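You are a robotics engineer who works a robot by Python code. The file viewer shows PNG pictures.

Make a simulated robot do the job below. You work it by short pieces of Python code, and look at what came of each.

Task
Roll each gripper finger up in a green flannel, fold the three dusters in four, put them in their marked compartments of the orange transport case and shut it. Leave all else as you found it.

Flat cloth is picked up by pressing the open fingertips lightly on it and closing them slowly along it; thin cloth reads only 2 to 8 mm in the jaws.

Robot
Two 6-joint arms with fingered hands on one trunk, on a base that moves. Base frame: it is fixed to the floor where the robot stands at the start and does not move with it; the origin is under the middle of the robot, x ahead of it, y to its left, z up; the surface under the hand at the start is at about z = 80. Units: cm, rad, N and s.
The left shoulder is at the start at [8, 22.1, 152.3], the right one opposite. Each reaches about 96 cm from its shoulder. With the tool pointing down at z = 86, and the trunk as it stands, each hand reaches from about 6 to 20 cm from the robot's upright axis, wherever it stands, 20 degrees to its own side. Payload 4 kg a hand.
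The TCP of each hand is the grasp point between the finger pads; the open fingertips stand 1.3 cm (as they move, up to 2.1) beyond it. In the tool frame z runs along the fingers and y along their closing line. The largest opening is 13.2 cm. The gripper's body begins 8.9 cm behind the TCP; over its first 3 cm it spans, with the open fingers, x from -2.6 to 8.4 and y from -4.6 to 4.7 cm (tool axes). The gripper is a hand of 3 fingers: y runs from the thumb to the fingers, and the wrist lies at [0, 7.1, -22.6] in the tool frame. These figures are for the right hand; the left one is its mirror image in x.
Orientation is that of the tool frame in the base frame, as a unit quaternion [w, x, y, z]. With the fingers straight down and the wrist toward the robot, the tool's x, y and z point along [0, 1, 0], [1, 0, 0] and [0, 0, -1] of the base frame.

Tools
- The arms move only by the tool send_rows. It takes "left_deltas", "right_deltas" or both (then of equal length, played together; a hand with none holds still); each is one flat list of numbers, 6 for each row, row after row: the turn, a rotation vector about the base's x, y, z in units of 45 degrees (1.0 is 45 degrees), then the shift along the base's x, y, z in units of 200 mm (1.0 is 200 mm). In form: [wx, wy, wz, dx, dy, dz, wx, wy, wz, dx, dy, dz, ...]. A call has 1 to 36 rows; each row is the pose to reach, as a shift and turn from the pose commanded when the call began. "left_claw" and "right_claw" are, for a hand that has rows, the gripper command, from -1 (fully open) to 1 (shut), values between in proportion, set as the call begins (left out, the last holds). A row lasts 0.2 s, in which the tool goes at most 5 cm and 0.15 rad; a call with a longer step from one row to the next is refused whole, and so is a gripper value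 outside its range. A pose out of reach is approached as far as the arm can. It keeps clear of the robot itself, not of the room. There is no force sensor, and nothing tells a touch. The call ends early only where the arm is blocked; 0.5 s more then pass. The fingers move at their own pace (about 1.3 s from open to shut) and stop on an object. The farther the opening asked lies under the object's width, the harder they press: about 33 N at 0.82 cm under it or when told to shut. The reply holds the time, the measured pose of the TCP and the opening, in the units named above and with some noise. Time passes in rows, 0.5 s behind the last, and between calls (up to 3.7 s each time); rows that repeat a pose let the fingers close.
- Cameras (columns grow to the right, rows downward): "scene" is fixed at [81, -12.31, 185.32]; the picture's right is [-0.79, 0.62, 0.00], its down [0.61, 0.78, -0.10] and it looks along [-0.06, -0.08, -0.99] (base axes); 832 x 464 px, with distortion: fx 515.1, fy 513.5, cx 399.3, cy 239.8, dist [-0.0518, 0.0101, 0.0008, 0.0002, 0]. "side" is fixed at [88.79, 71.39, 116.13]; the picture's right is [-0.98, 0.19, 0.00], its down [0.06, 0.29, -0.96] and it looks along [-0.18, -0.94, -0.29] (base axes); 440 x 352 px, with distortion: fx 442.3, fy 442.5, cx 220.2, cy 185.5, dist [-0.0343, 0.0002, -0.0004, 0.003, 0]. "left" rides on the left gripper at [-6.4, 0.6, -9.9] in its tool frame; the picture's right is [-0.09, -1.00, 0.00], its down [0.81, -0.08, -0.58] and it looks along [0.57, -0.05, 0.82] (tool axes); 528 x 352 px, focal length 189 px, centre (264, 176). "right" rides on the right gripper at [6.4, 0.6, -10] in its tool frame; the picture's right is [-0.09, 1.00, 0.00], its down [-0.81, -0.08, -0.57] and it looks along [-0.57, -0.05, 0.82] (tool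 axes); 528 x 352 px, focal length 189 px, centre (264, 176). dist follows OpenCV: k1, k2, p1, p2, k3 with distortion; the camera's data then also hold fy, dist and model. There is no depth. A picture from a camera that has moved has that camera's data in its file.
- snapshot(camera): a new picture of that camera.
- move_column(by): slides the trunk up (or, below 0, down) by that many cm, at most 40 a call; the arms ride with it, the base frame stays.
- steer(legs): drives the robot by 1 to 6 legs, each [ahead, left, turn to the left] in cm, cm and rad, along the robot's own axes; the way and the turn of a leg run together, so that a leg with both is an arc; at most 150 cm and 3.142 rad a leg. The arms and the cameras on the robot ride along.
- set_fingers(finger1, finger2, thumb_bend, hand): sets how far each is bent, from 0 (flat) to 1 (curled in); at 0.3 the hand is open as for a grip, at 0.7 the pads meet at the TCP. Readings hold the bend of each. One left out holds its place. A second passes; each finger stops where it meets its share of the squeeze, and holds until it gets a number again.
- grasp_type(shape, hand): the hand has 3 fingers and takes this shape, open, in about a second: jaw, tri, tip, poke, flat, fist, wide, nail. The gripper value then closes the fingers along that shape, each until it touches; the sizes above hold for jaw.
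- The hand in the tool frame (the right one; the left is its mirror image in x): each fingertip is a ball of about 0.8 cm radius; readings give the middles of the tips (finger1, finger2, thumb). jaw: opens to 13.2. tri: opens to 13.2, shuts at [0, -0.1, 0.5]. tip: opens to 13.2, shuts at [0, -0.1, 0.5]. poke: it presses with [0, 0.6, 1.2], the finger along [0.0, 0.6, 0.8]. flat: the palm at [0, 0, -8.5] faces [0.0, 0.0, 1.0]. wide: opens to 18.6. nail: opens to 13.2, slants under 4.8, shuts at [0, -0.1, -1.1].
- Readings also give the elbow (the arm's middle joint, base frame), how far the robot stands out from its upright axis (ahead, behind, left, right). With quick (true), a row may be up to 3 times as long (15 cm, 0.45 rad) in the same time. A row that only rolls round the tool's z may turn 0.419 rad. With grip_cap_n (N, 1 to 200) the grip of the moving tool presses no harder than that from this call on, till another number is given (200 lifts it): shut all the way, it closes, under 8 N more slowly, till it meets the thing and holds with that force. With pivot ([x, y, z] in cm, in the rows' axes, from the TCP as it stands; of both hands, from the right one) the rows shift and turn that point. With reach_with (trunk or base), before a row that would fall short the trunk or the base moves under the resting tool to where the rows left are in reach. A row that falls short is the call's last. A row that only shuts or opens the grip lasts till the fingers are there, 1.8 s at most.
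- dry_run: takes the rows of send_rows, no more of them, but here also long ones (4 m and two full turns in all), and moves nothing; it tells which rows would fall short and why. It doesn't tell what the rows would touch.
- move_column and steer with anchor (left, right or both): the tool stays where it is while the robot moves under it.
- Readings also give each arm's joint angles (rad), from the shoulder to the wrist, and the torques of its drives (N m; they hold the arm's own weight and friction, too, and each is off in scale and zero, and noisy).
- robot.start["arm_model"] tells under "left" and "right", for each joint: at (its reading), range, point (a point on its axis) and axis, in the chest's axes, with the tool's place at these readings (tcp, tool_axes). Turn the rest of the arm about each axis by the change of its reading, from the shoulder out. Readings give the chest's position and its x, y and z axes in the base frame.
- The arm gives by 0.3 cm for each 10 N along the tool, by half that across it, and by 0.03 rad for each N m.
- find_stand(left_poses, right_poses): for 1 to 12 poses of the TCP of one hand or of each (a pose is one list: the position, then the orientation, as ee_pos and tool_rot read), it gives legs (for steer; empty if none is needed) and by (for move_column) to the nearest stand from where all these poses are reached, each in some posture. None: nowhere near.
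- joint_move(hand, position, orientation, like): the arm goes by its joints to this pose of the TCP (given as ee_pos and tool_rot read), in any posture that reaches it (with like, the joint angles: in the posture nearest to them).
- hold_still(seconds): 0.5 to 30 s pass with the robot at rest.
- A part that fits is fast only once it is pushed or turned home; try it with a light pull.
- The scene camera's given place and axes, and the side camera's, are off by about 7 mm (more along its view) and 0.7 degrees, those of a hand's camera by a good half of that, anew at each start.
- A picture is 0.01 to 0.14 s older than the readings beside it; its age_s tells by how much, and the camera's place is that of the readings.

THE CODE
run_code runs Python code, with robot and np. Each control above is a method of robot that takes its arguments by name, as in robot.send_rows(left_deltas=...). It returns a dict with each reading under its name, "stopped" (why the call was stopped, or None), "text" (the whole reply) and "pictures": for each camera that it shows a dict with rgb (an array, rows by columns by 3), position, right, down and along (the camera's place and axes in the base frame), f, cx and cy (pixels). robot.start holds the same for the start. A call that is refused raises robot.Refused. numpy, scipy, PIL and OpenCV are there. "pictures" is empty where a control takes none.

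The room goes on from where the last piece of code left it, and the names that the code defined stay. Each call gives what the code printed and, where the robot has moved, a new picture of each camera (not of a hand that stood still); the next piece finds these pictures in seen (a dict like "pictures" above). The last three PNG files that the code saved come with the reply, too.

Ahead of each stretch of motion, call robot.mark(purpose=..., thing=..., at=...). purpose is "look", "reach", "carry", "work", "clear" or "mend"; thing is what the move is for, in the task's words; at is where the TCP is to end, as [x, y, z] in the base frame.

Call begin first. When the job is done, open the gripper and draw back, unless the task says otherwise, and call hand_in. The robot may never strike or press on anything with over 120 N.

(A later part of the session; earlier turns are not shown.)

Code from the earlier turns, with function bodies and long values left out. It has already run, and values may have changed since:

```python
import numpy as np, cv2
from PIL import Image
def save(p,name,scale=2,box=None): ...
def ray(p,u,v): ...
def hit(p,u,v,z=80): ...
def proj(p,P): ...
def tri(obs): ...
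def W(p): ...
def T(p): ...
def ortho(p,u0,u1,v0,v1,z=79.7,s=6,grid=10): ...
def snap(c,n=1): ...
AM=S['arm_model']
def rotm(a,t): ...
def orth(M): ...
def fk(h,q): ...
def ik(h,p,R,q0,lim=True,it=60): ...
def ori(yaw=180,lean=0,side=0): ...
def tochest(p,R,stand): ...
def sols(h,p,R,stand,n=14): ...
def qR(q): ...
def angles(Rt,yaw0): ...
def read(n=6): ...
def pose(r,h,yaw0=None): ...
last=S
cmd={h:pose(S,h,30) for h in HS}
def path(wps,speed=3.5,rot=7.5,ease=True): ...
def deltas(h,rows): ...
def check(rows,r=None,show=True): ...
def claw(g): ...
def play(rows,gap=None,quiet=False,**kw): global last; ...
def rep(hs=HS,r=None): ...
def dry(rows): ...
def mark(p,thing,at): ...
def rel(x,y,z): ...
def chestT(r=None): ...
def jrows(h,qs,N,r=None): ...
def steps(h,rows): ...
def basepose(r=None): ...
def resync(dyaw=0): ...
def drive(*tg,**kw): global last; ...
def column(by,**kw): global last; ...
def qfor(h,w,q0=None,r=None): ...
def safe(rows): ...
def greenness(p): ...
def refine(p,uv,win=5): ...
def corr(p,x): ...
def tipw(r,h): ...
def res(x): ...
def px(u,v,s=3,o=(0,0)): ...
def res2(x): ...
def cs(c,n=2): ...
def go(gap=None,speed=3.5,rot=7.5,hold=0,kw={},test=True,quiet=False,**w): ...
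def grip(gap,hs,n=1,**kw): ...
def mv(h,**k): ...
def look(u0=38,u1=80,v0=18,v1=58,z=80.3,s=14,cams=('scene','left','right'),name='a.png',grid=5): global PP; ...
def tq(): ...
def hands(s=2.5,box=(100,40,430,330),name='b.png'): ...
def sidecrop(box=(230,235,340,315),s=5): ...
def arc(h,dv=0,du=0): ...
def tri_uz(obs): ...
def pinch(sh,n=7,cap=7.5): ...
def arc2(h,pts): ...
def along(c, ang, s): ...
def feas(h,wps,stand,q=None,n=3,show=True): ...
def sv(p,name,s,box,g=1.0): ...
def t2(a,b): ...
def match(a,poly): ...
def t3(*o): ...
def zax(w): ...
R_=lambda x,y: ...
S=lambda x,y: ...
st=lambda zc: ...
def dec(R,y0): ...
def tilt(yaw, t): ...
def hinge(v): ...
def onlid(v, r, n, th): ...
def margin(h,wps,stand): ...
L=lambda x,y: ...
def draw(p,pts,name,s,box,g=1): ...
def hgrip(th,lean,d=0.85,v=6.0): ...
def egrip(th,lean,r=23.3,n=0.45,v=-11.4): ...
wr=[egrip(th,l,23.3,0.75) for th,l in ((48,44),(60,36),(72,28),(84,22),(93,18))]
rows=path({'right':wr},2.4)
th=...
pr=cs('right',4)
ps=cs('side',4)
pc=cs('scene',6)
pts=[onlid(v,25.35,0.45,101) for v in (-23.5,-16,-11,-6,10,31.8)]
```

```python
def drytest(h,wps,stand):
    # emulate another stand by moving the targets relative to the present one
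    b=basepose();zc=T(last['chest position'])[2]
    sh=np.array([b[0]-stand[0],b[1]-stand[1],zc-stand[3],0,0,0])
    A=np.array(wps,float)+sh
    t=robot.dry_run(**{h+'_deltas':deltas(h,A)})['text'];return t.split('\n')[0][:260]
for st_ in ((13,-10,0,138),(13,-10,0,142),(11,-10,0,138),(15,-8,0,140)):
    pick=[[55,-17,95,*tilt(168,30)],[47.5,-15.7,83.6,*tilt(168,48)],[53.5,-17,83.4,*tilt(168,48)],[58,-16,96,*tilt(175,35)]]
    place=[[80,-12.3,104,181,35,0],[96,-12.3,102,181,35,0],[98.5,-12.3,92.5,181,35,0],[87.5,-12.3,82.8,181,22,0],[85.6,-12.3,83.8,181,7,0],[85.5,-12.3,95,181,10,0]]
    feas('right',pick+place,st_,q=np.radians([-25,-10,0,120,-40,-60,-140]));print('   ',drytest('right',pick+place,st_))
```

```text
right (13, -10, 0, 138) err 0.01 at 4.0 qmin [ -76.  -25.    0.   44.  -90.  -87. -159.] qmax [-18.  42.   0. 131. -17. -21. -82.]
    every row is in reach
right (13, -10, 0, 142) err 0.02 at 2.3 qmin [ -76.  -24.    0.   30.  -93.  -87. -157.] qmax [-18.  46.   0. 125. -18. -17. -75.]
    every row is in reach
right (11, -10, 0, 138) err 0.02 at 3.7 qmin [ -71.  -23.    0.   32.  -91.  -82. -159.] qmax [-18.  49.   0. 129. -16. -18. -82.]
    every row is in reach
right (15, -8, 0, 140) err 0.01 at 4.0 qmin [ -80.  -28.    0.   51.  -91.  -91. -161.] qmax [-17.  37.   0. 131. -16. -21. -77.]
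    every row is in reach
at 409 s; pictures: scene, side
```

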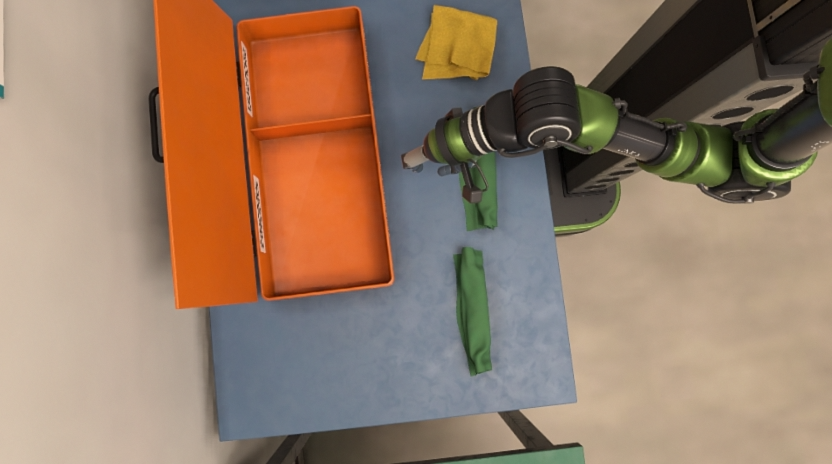

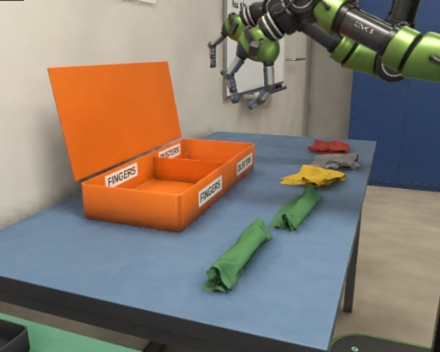

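```python
import inspect
print(cmd, basepose())
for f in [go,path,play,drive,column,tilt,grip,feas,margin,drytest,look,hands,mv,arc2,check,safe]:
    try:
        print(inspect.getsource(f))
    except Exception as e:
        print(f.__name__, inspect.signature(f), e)
p=snap('scene',2); sv(p,'sc',1.6)
p=snap('side',2); sv(p,'sd',2.2)
```

```text
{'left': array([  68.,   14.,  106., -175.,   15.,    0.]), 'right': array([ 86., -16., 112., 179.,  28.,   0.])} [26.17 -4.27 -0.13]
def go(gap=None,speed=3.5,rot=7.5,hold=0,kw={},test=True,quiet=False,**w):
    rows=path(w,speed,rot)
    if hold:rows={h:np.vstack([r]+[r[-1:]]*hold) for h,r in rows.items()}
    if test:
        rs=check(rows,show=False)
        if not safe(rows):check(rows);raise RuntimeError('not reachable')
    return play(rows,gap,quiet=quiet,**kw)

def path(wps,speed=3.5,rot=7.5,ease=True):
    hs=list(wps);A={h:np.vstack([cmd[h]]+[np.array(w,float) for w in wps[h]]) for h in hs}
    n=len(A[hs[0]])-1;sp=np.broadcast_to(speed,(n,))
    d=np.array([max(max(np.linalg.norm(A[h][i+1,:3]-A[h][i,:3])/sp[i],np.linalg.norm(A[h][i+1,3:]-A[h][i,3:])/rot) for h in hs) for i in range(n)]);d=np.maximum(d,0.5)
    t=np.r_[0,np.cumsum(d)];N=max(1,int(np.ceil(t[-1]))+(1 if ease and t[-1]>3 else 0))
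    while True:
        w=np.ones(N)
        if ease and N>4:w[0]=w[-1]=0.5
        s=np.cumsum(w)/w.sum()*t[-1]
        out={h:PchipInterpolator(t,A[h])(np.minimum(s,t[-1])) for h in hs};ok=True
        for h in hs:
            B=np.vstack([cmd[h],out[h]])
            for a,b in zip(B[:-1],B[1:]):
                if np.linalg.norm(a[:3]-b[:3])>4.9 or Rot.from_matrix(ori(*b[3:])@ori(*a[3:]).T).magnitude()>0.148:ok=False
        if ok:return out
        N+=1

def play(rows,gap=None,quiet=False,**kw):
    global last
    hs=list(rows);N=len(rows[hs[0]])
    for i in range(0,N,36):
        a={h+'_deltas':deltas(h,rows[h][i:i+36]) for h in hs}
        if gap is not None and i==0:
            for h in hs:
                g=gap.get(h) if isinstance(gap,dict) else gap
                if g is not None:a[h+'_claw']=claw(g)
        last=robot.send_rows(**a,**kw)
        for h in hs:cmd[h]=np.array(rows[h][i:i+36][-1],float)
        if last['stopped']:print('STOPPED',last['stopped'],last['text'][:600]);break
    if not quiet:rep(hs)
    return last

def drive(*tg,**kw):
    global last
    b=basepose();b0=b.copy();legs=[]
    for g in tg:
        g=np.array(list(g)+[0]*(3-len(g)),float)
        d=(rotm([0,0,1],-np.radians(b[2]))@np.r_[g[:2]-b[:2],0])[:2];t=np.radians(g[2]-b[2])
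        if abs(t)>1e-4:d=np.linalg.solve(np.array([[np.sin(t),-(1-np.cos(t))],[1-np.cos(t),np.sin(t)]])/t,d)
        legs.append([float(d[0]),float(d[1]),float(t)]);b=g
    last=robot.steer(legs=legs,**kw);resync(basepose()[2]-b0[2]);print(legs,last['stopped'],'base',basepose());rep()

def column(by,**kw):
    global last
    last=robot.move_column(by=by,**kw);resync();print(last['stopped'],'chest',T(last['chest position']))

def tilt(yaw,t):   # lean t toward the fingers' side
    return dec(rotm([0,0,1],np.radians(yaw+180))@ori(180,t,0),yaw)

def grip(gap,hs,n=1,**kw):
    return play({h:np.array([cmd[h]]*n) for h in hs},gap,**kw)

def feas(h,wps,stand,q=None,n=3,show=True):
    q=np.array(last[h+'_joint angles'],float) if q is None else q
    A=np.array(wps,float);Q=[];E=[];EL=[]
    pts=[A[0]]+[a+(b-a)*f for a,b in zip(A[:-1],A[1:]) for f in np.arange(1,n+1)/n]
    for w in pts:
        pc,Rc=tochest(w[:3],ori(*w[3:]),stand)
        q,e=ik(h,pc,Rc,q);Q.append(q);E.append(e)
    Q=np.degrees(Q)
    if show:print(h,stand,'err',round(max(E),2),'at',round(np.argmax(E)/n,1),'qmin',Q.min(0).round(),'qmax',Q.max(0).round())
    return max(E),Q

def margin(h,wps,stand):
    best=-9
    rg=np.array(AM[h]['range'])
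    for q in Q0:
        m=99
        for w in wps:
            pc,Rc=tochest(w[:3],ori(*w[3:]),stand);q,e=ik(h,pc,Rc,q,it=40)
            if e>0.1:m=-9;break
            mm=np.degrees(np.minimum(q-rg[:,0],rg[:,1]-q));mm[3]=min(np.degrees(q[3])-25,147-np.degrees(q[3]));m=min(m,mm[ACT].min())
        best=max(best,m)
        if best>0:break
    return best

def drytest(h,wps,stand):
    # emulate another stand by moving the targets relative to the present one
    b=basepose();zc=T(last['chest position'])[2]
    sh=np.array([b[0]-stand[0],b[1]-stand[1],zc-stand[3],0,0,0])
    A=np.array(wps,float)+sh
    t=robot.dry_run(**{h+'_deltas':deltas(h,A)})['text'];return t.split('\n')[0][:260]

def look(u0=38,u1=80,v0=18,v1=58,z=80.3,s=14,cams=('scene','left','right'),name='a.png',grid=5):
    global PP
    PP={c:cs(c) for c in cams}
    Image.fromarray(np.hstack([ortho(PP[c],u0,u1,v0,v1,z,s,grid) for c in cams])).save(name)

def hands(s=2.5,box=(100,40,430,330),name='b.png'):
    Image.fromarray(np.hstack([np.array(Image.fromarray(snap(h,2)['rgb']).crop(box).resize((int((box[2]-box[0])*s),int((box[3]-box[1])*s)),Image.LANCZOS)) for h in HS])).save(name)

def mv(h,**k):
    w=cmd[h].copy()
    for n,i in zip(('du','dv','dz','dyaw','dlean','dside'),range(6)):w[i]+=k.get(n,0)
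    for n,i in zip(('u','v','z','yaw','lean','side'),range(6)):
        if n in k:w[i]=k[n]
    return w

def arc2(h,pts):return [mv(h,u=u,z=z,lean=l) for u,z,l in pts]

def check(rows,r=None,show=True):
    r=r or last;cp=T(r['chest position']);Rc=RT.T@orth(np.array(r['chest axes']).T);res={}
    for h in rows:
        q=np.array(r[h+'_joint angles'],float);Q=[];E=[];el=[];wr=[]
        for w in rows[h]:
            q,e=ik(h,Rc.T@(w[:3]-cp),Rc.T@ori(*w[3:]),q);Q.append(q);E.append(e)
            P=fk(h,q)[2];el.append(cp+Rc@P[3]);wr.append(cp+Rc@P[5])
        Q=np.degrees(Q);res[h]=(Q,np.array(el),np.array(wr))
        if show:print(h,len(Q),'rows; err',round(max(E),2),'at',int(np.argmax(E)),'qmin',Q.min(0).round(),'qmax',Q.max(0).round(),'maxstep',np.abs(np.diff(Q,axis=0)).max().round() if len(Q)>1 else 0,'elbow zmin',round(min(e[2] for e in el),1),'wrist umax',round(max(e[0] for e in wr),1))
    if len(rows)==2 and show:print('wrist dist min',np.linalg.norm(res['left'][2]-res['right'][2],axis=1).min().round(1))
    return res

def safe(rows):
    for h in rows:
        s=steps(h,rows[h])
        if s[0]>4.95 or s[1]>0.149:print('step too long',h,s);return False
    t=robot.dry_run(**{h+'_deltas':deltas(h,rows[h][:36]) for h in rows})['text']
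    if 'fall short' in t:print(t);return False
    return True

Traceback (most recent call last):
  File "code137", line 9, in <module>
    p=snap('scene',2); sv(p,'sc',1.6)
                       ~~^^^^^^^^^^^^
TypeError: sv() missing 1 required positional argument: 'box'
at 409 s; pictures: none, as the robot has not moved
```

```python
p=snap('scene',2); save(p,'sc.png',1.6)
p=snap('side',2); save(p,'sd.png',2.2)
hands(s=1.6,box=(0,0,528,352))
```

```text
at 409 s; pictures: sc.png, sd.png, b.png
```

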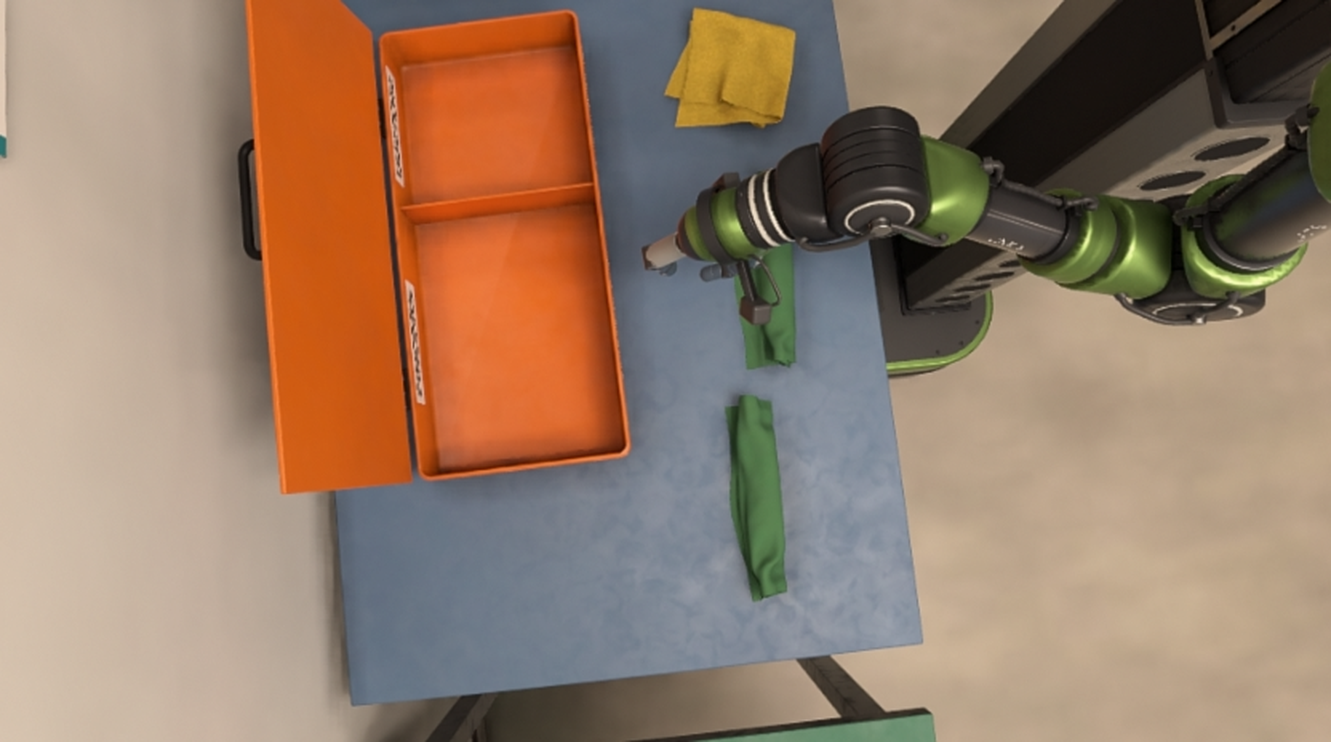

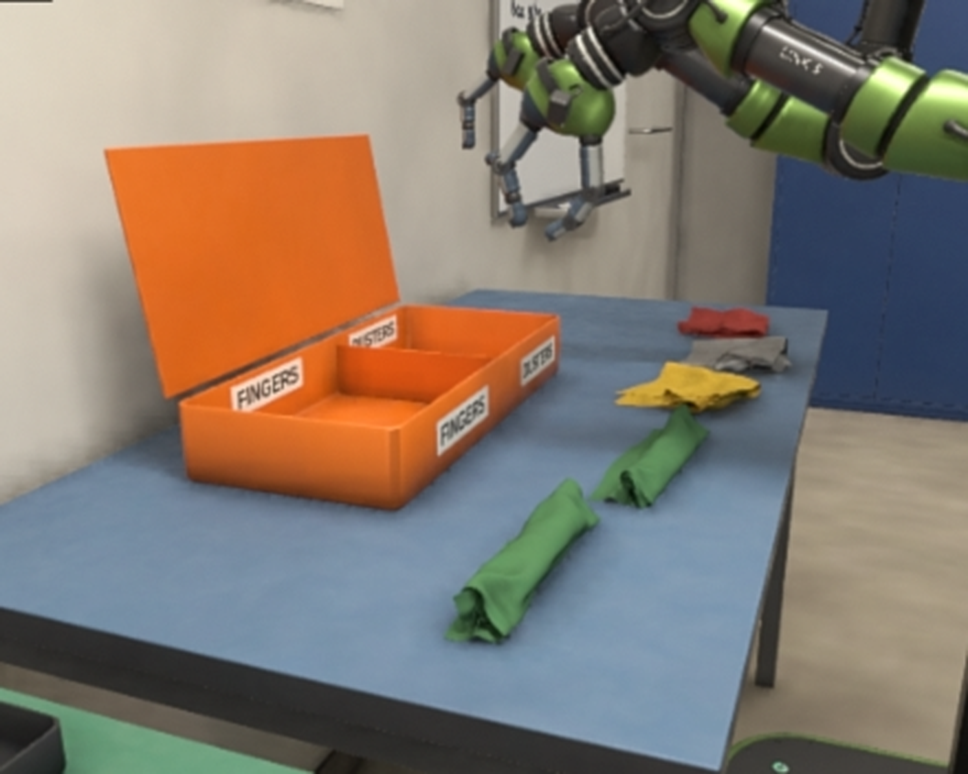

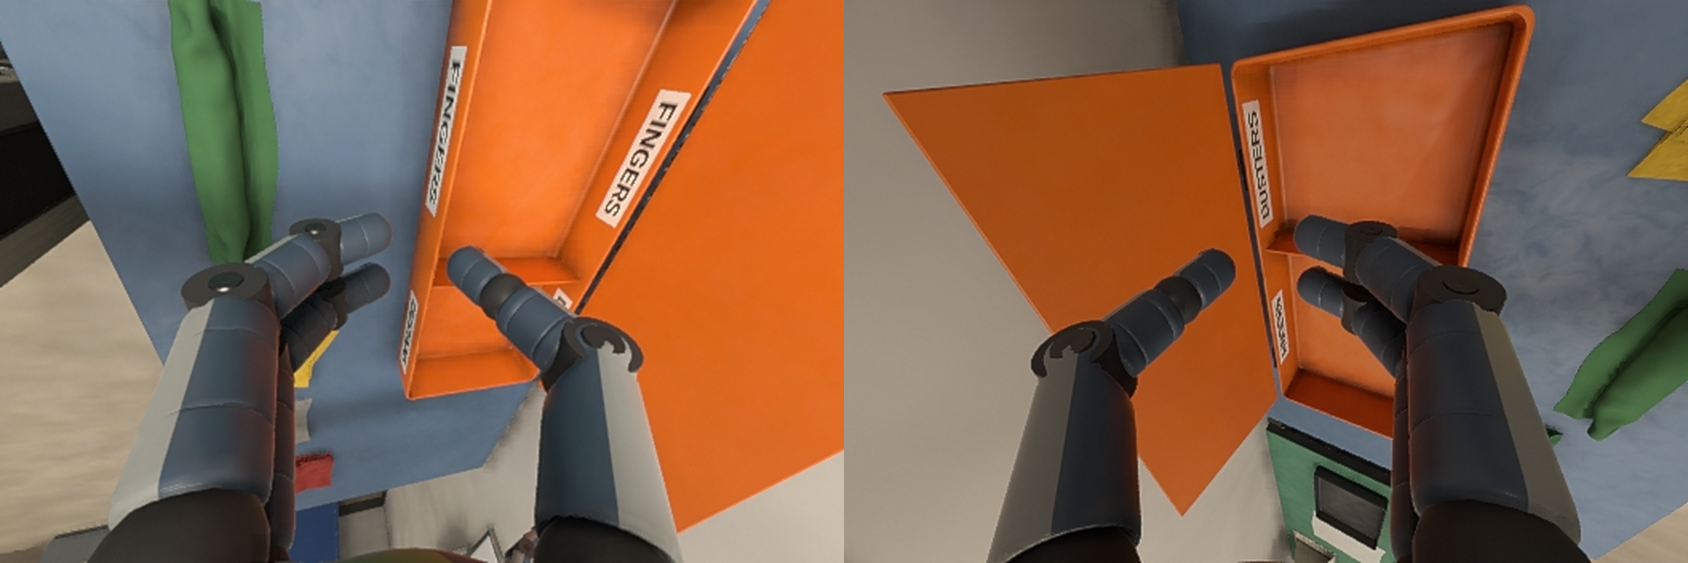

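```python
look(42,72,-32,-4,z=81.5,s=22,cams=('scene',),name='a.png',grid=2)
p=snap('side',4); sv(p,'sd.png',8,(270,130,380,200))
yl=[[73,-22,100,179,28,0],[47.5,-15.7,83.6]+list(tilt(168,48)),[53.5,-17,83.4]+list(tilt(168,48))]
print(yl)
for st in [(13,-10,0,139),(13,-10,0,143),(13,-10,0,147),(13,-10,0,150.6)]:
    feas('right',yl,st); 
    feas('right',[yl[-1],[55,-17,100,175,40,0],[80,-12.3,104,181,35,0],[96,-12.3,102,181,35,0],[98.5,-12.3,92.5,181,35,0],[87.5,-12.3,82.8,181,22,0],[85.6,-12.3,83.8,181,7,0],[85.5,-12.3,95,181,7,0]],st)
print(np.degrees(np.array(AM['right']['range'])).round())
```

```text
[[73, -22, 100, 179, 28, 0], [47.5, -15.7, 83.6, np.float64(162.37698778089384), np.float64(46.62758029793639), np.float64(13.002237559859552)], [53.5, -17, 83.4, np.float64(162.37698778089384), np.float64(46.62758029793639), np.float64(13.002237559859552)]]
right (13, -10, 0, 139) err 0.02 at 0.0 qmin [ -76.  -24.    0.  102.  -91.  -87. -162.] qmax [-16.   2.   0. 122. -19. -49. -80.]
right (13, -10, 0, 139) err 0.02 at 0.7 qmin [ -60.  -26.    0.   41.  -91.  -72. -160.] qmax [-18.  43.   0. 137. -15. -20. -80.]
right (13, -10, 0, 143) err 0.01 at 0.3 qmin [ -76.  -23.    0.   94.  -93.  -87. -159.] qmax [-16.   0.   0. 116. -21. -44. -74.]
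right (13, -10, 0, 143) err 0.02 at 5.3 qmin [ -60.  -26.    0.   24.  -96.  -72. -158.] qmax [-18.  48.   0. 131. -16. -17. -74.]
right (13, -10, 0, 147) err 0.02 at 0.0 qmin [ -76.  -21.    0.   84.  -95.  -87. -156.] qmax [-16.  -1.   0. 110. -23. -40. -67.]
right (13, -10, 0, 147) err 38.55 at 5.7 qmin [ -60.  -27.    0.    2. -118.  -72. -143.] qmax [-18.  50.   0. 124. -18. -16. 172.]
right (13, -10, 0, 150.6) err 0.01 at 1.0 qmin [ -76.  -19.    0.   75.  -97.  -87. -152.] qmax [-16.  -2.   0. 104. -26. -38. -60.]
right (13, -10, 0, 150.6) err 6.2 at 4.0 qmin [ -60.  -27.    0.    2. -155.  -73. -153.] qmax [-19.  54.   0. 118. -20. -14. -19.]
[[-107.  107.]
 [ -66.  124.]
 [   0.    0.]
 [   2.  147.]
 [-164.  164.]
 [-115.  115.]
 [-172.  172.]]
at 409 s; pictures: a.png, sd.png
```

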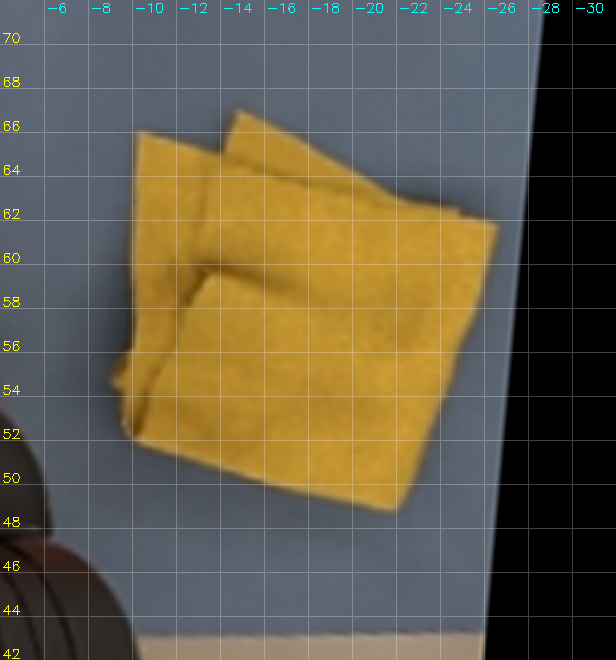

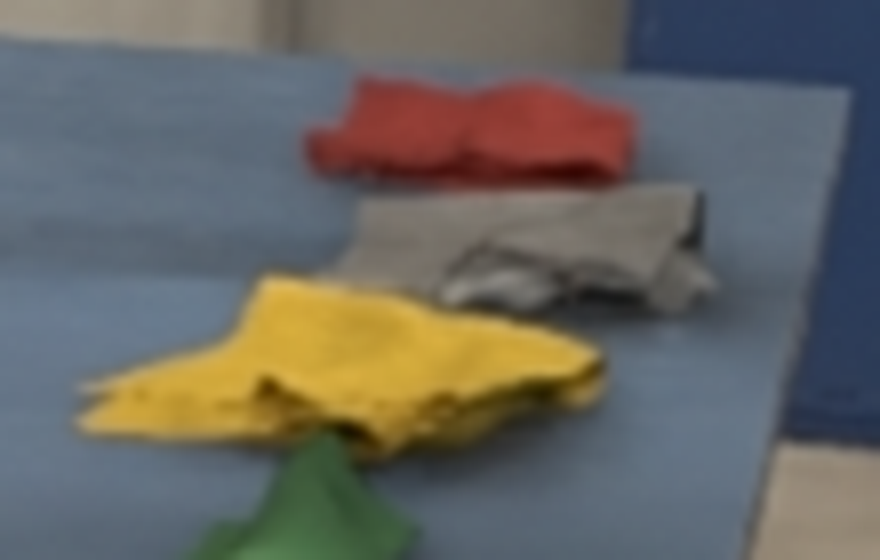

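```python
mark('reach','yellow duster',[47.5,-15.7,83.6])
drive((13,-10))
column(-10.6)
print(cmd)
```

```text
[[-13.162772127429173, -5.748264904871069, 0.0022586516058316075]] None base [ 12.58 -10.17   0.33]
left at [  55.63    8.6   105.92 -175.1    15.01    0.01] err [0. 0. 0. 0. 0. 0.] gap 2.15 q [ -12.  -22.    0.  138.  -14.  -63. -163.]
right at [ 73.32 -21.2  111.97 179.22  27.55   0.05] err [0. 0. 0. 0. 0. 0.] gap 2.44 q [ -17.    3.    0.  120.  -20.  -58. -162.]
None chest [ 13.02 -10.11 140.04]
{'left': array([  55.01,    8.36,   95.55, -174.93,   15.17,   -0.07]), 'right': array([ 72.86, -21.5 , 101.49, 179.15,  27.77,  -0.09])}
at 412 s; pictures: scene, right, left, side
```

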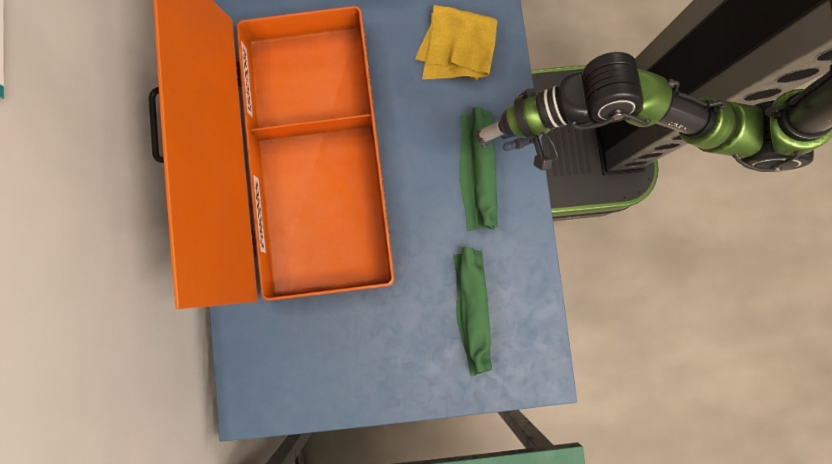

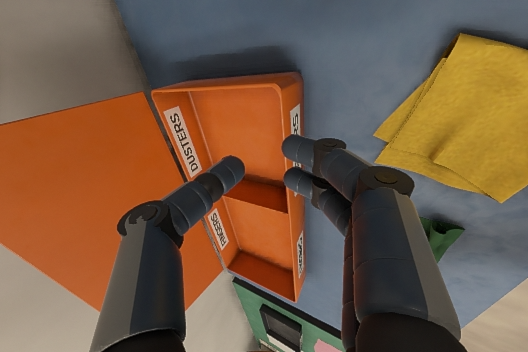

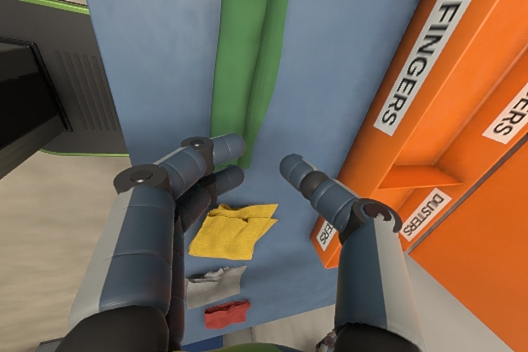

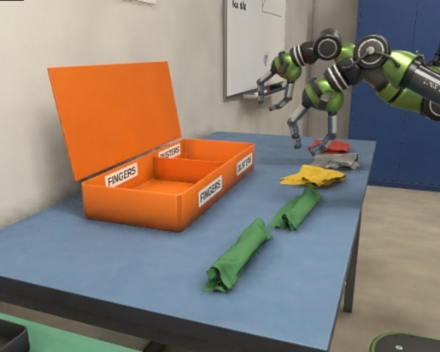

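```python
oy=list(tilt(168,48))
wp=[[55,-18,95,170,38,6],[47.3,-15.7,88]+oy,[46.8,-15.6,84.2]+oy]
rows=path({'right':wp},3.5,7.5);check(rows)
go(right=wp,gap=5.0)
print(T(tipw(last,'right')[0]),T(tipw(last,'right')[1]),T(tipw(last,'right')[2]))
hands(s=1.6,box=(0,0,528,352))
p=snap('side',4); sv(p,'sd.png',7,(270,110,400,200))
look(38,72,-30,-4,z=81.5,s=22,cams=('scene',),name='a.png',grid=2)
```

```text
right 11 rows; err 0.01 at 5 qmin [ -76.  -26.    0.  103.  -88.  -88. -160.] qmax [-18.   1.   0. 129. -21. -54. -79.] maxstep 11.0 elbow zmin 102.4 wrist umax 54.2
right at [ 46.72 -15.47  84.   162.5   46.69  13.14] err [-0.08  0.13 -0.2   0.12  0.06  0.14] gap 5.05 q [-77. -23.   0. 102. -88. -89. -80.]
[ 44.62 -16.33  81.29] [ 45.2  -13.94  81.15] [ 49.18 -15.93  86.29]
at 416 s; pictures: scene, right, side, b.png, sd.png, a.png
```

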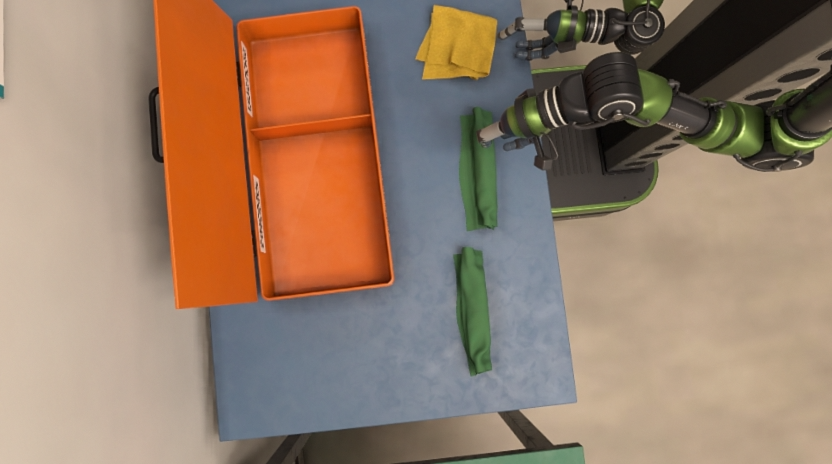

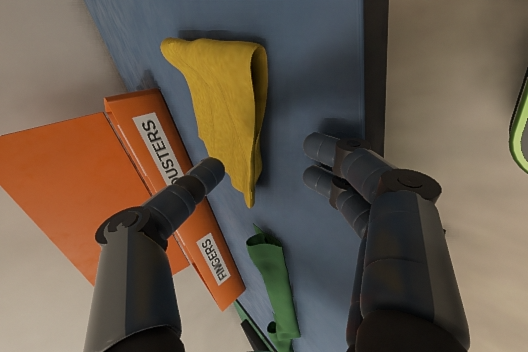

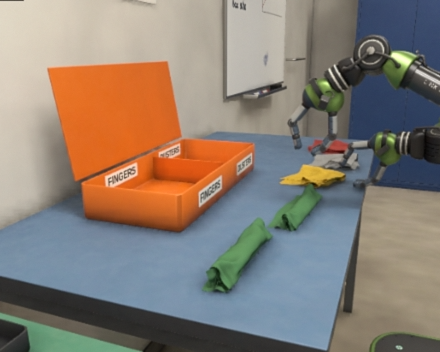

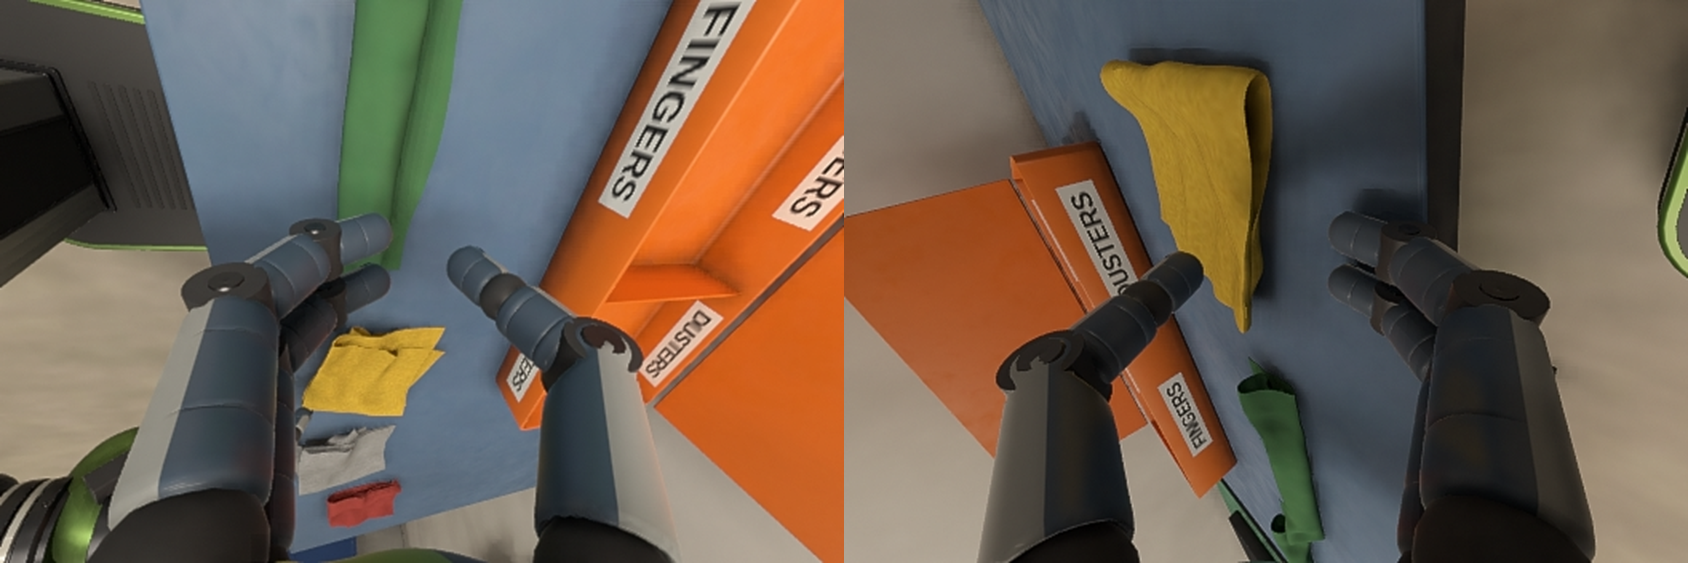

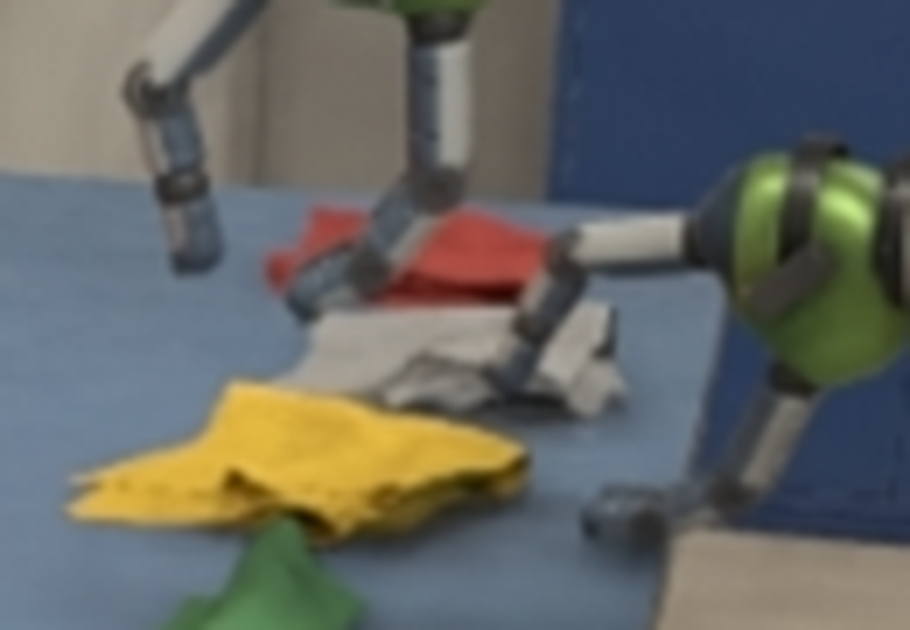

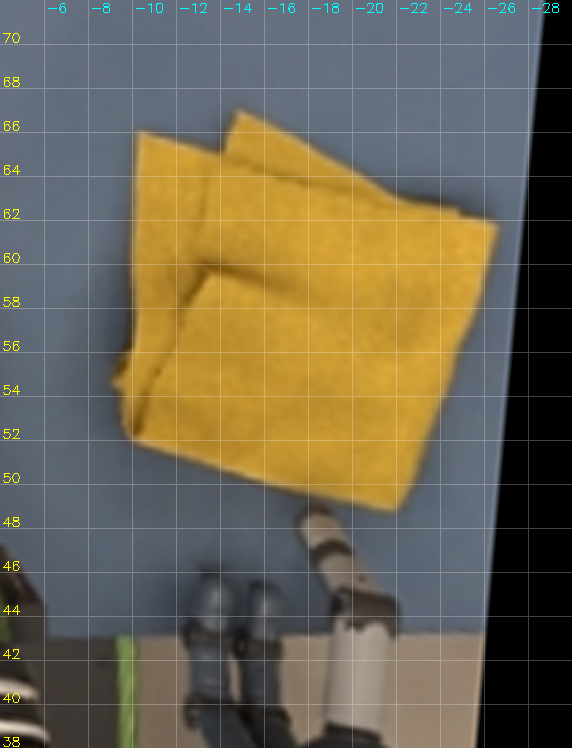

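```python
pr=cs('right',4); sv(pr,'a.png',5,(150,20,380,230),0.6)
pl=cs('left',4); sv(pl,'b.png',7,(170,180,300,300),0.8)
```

```text
at 416 s; pictures: a.png, b.png
```

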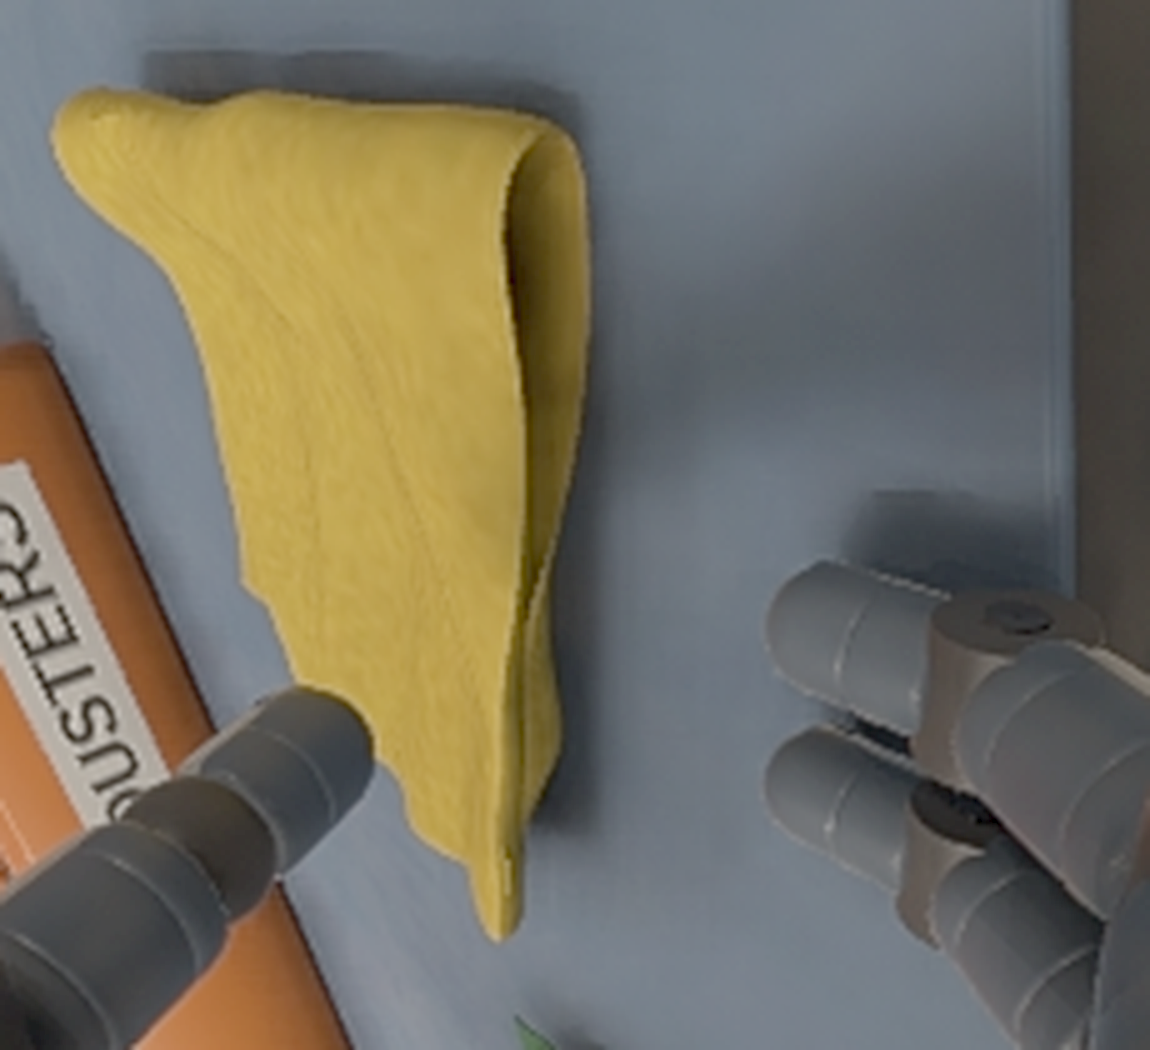

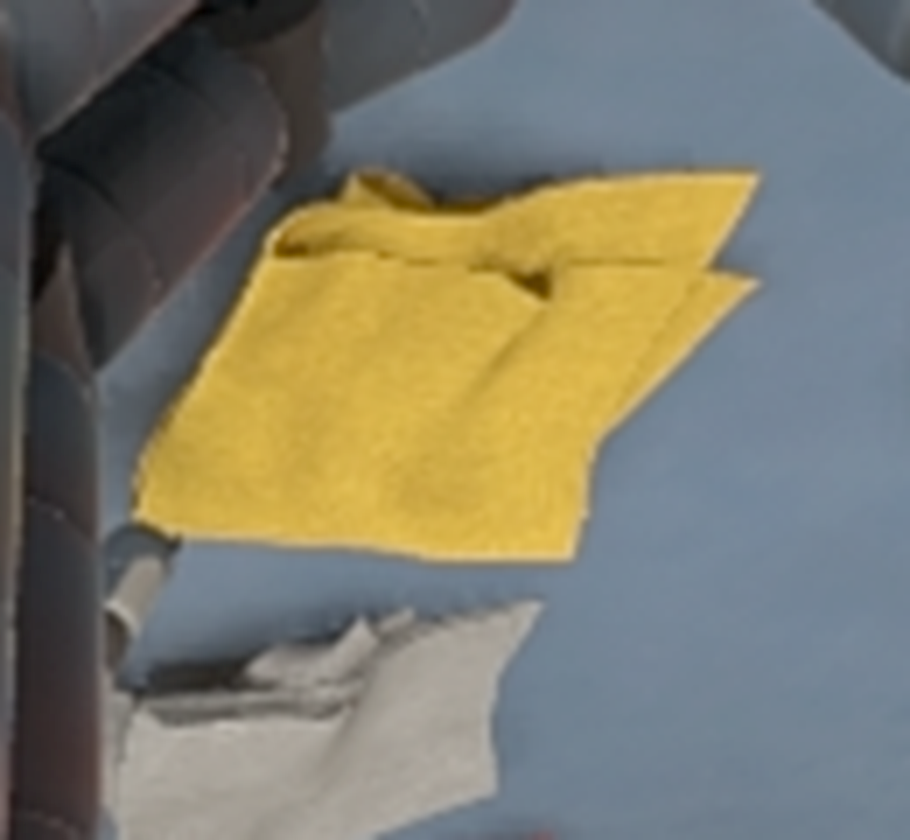

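```python
def onplane(p,xy,P0,n):
    o,d=ray(p,*xy);o=T(o);d=T(W(np.zeros(3))+d)-T(W(np.zeros(3)));t=((np.array(P0)-o)@n)/(d@n);return o+t*d
e=np.array([51.9-48.8,-10.2+22.2,0]);e/=np.linalg.norm(e);n=np.array([e[1],-e[0],0])
for nm,pts in [('top',[(545,128),(505,200),(505,280),(520,420),(520,600),(505,850),(498,938)]),('low',[(575,150),(588,250),(585,380),(565,490),(545,580),(527,615)]),('sil',[(552,620),(560,750),(530,820)])]:
    for x,y in pts:
        q=px(x,y,5,(150,20))
        print(nm,(x,y),[onplane(pr,q,np.array([48.8,-22.2,0])+k*n,n).round(1) for k in (0,1,2)],T(hit(pr,*q,80.1)).round(1))
```

```text
top (545, 128) [array([ 48.7, -22.5,  80.6]), array([ 49.7, -22.7,  79.8]), array([ 50.7, -22.9,  78.9])] [ 49.3 -22.6  80.1]
top (505, 200) [array([ 48.9, -21.8,  81.4]), array([ 49.9, -21.9,  80.6]), array([ 50.9, -22. ,  79.8])] [ 50.5 -22.   80.1]
top (505, 280) [array([ 49.1, -20.9,  81.5]), array([ 50.2, -20.9,  80.7]), array([ 51.2, -21. ,  79.9])] [ 51.  -21.   80.1]
top (520, 420) [array([ 49.6, -19.1,  81.5]), array([ 50.7, -19. ,  80.7]), array([ 51.7, -18.9,  79.9])] [ 51.5 -18.9  80.1]
top (520, 600) [array([ 50.3, -16.4,  81.8]), array([ 51.4, -16. ,  81.1]), array([ 52.5, -15.7,  80.3])] [ 52.8 -15.6  80.1]
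top (505, 850) [array([ 51.5, -11.7,  82.8]), array([ 52.7, -10.9,  82.1]), array([ 54. , -10.2,  81.4])] [56.4 -8.7 80.1]
top (498, 938) [array([52. , -9.7, 83.2]), array([53.3, -8.8, 82.6]), array([54.6, -7.9, 82. ])] [58.3 -5.2 80.1]
low (575, 150) [array([ 48.8, -22.2,  80.1]), array([ 49.8, -22.4,  79.2]), array([ 50.8, -22.5,  78.3])] [ 48.8 -22.2  80.1]
low (588, 250) [array([ 49.1, -21. ,  80. ]), array([ 50.1, -21.1,  79. ]), array([ 51.1, -21.2,  78.1])] [ 48.9 -21.   80.1]
low (585, 380) [array([ 49.5, -19.3,  80.1]), array([ 50.6, -19.3,  79.2]), array([ 51.6, -19.2,  78.3])] [ 49.6 -19.3  80.1]
low (565, 490) [array([ 49.9, -17.8,  80.7]), array([ 51. , -17.6,  79.8]), array([ 52.1, -17.4,  79. ])] [ 50.7 -17.7  80.1]
low (545, 580) [array([ 50.3, -16.5,  81.2]), array([ 51.4, -16.2,  80.4]), array([ 52.5, -15.9,  79.6])] [ 51.9 -16.1  80.1]
low (527, 615) [array([ 50.4, -16.1,  81.7]), array([ 51.5, -15.7,  80.9]), array([ 52.6, -15.3,  80.2])] [ 52.7 -15.3  80.1]
sil (552, 620) [array([ 50.5, -15.8,  81.2]), array([ 51.6, -15.4,  80.4]), array([ 52.7, -15. ,  79.6])] [ 52.  -15.3  80.1]
sil (560, 750) [array([ 51.1, -13.2,  81.2]), array([ 52.3, -12.6,  80.4]), array([ 53.5, -11.9,  79.6])] [ 52.8 -12.3  80.1]
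sil (530, 820) [array([ 51.4, -12. ,  82.1]), array([ 52.6, -11.3,  81.4]), array([ 53.9, -10.6,  80.7])] [ 54.8 -10.1  80.1]
at 416 s; pictures: none, as the robot has not moved
```

```python
ps=cs('scene',3);pd=cs('side',3)
def sc(u,v,z=81.5):return proj(ps,np.array([W(np.array([u,v,z]))]))[0]
print('O',t3((pr,*px(540,128,5,(150,20))),(ps,*sc(48.8,-22.1))),t3((pl,*px(137,518,7,(170,180))),(ps,*sc(48.8,-22.1))),t3((pd,*px(527,457,7,(270,110))),(ps,*sc(48.8,-22.1))))
print('C1',t3((pr,*px(498,938,5,(150,20))),(ps,*sc(52.0,-10.0))),t3((pl,*px(272,240,7,(170,180))),(ps,*sc(52,-10.0))))
print('C2',t3((pl,*px(357,175,7,(170,180))),(ps,*sc(54.7,-9.1))),t3((pr,*px(530,820,5,(150,20))),(ps,*sc(54.7,-9.1))))
print('far O',t3((pr,*px(100,95,5,(150,20))),(ps,*sc(61.8,-26.6))),t3((pl,*px(575,558,7,(170,180))),(ps,*sc(61.8,-26.6))))
print(T(pr['position']))
# check the hand camera on its own fingertips
draw(pr,[T(x) for x in tipw(last,'right')]+[[u,-22.5,80] for u in (42.5,45,47.5,50)],'a.png',3,(150,20,420,230),0.6)
```

```text
O (array([ 48.62, -22.46,  80.8 ]), [0.01, 0.01]) (array([ 48.73, -22.13,  81.48]), [0.06, 0.06]) (array([ 48.83, -22.09,  81.5 ]), [0.03, 0.03])
C1 (array([52.37, -9.41, 83.02]), [0.05, 0.05]) (array([52.26, -9.48, 82.8 ]), [0.04, 0.04])
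C2 (array([54.45, -9.47, 80.76]), [0.12, 0.12]) (array([54.56, -9.9 , 80.09]), [0.26, 0.26])
far O (array([ 61.78, -26.68,  81.26]), [0.05, 0.05]) (array([ 61.97, -25.93,  82.63]), [0.02, 0.02])
[ 37.55 -20.15  90.35]
at 416 s; pictures: a.png
```

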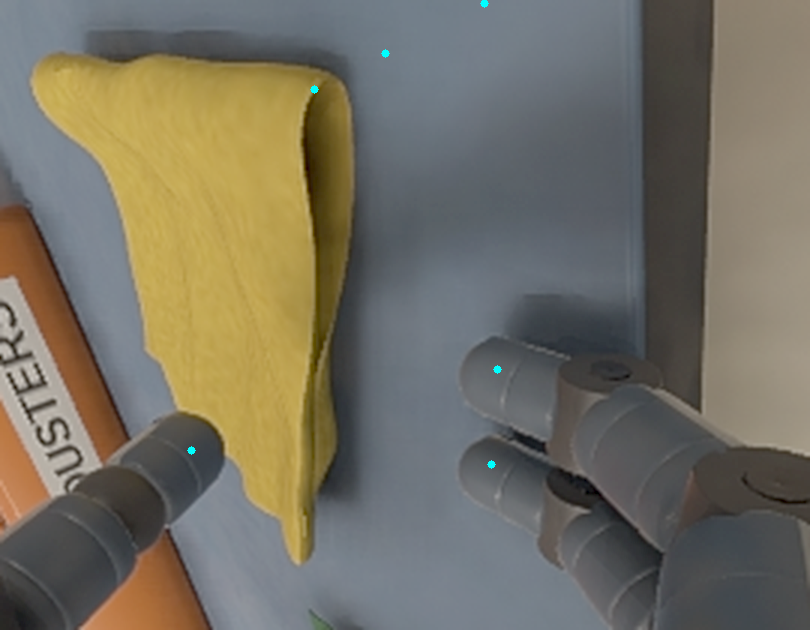

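```python
go(right=[mv('right',u=48.5,v=-15.8,z=83.88),mv('right',u=54.0,v=-16.8,z=83.85)],speed=1.3)
print([T(x).round(2) for x in tipw(last,'right')])
pr=cs('right',3); sv(pr,'a.png',4,(150,20,420,260),0.6)
p=snap('side',4); sv(p,'sd.png',7,(270,110,400,200))
pl=cs('left',4); sv(pl,'b.png',7,(170,180,300,300),0.8)
```

```text
right at [ 53.91 -16.59  83.91 162.26  46.58  13.33] err [-0.09  0.21  0.06 -0.11 -0.05  0.33] gap 5.05 q [-59. -21.   0. 100. -91. -71. -80.]
[array([ 51.81, -17.44,  81.2 ]), array([ 52.39, -15.05,  81.06]), array([ 56.38, -17.06,  86.2 ])]
at 418 s; pictures: scene, right, side, a.png, sd.png, b.png
```

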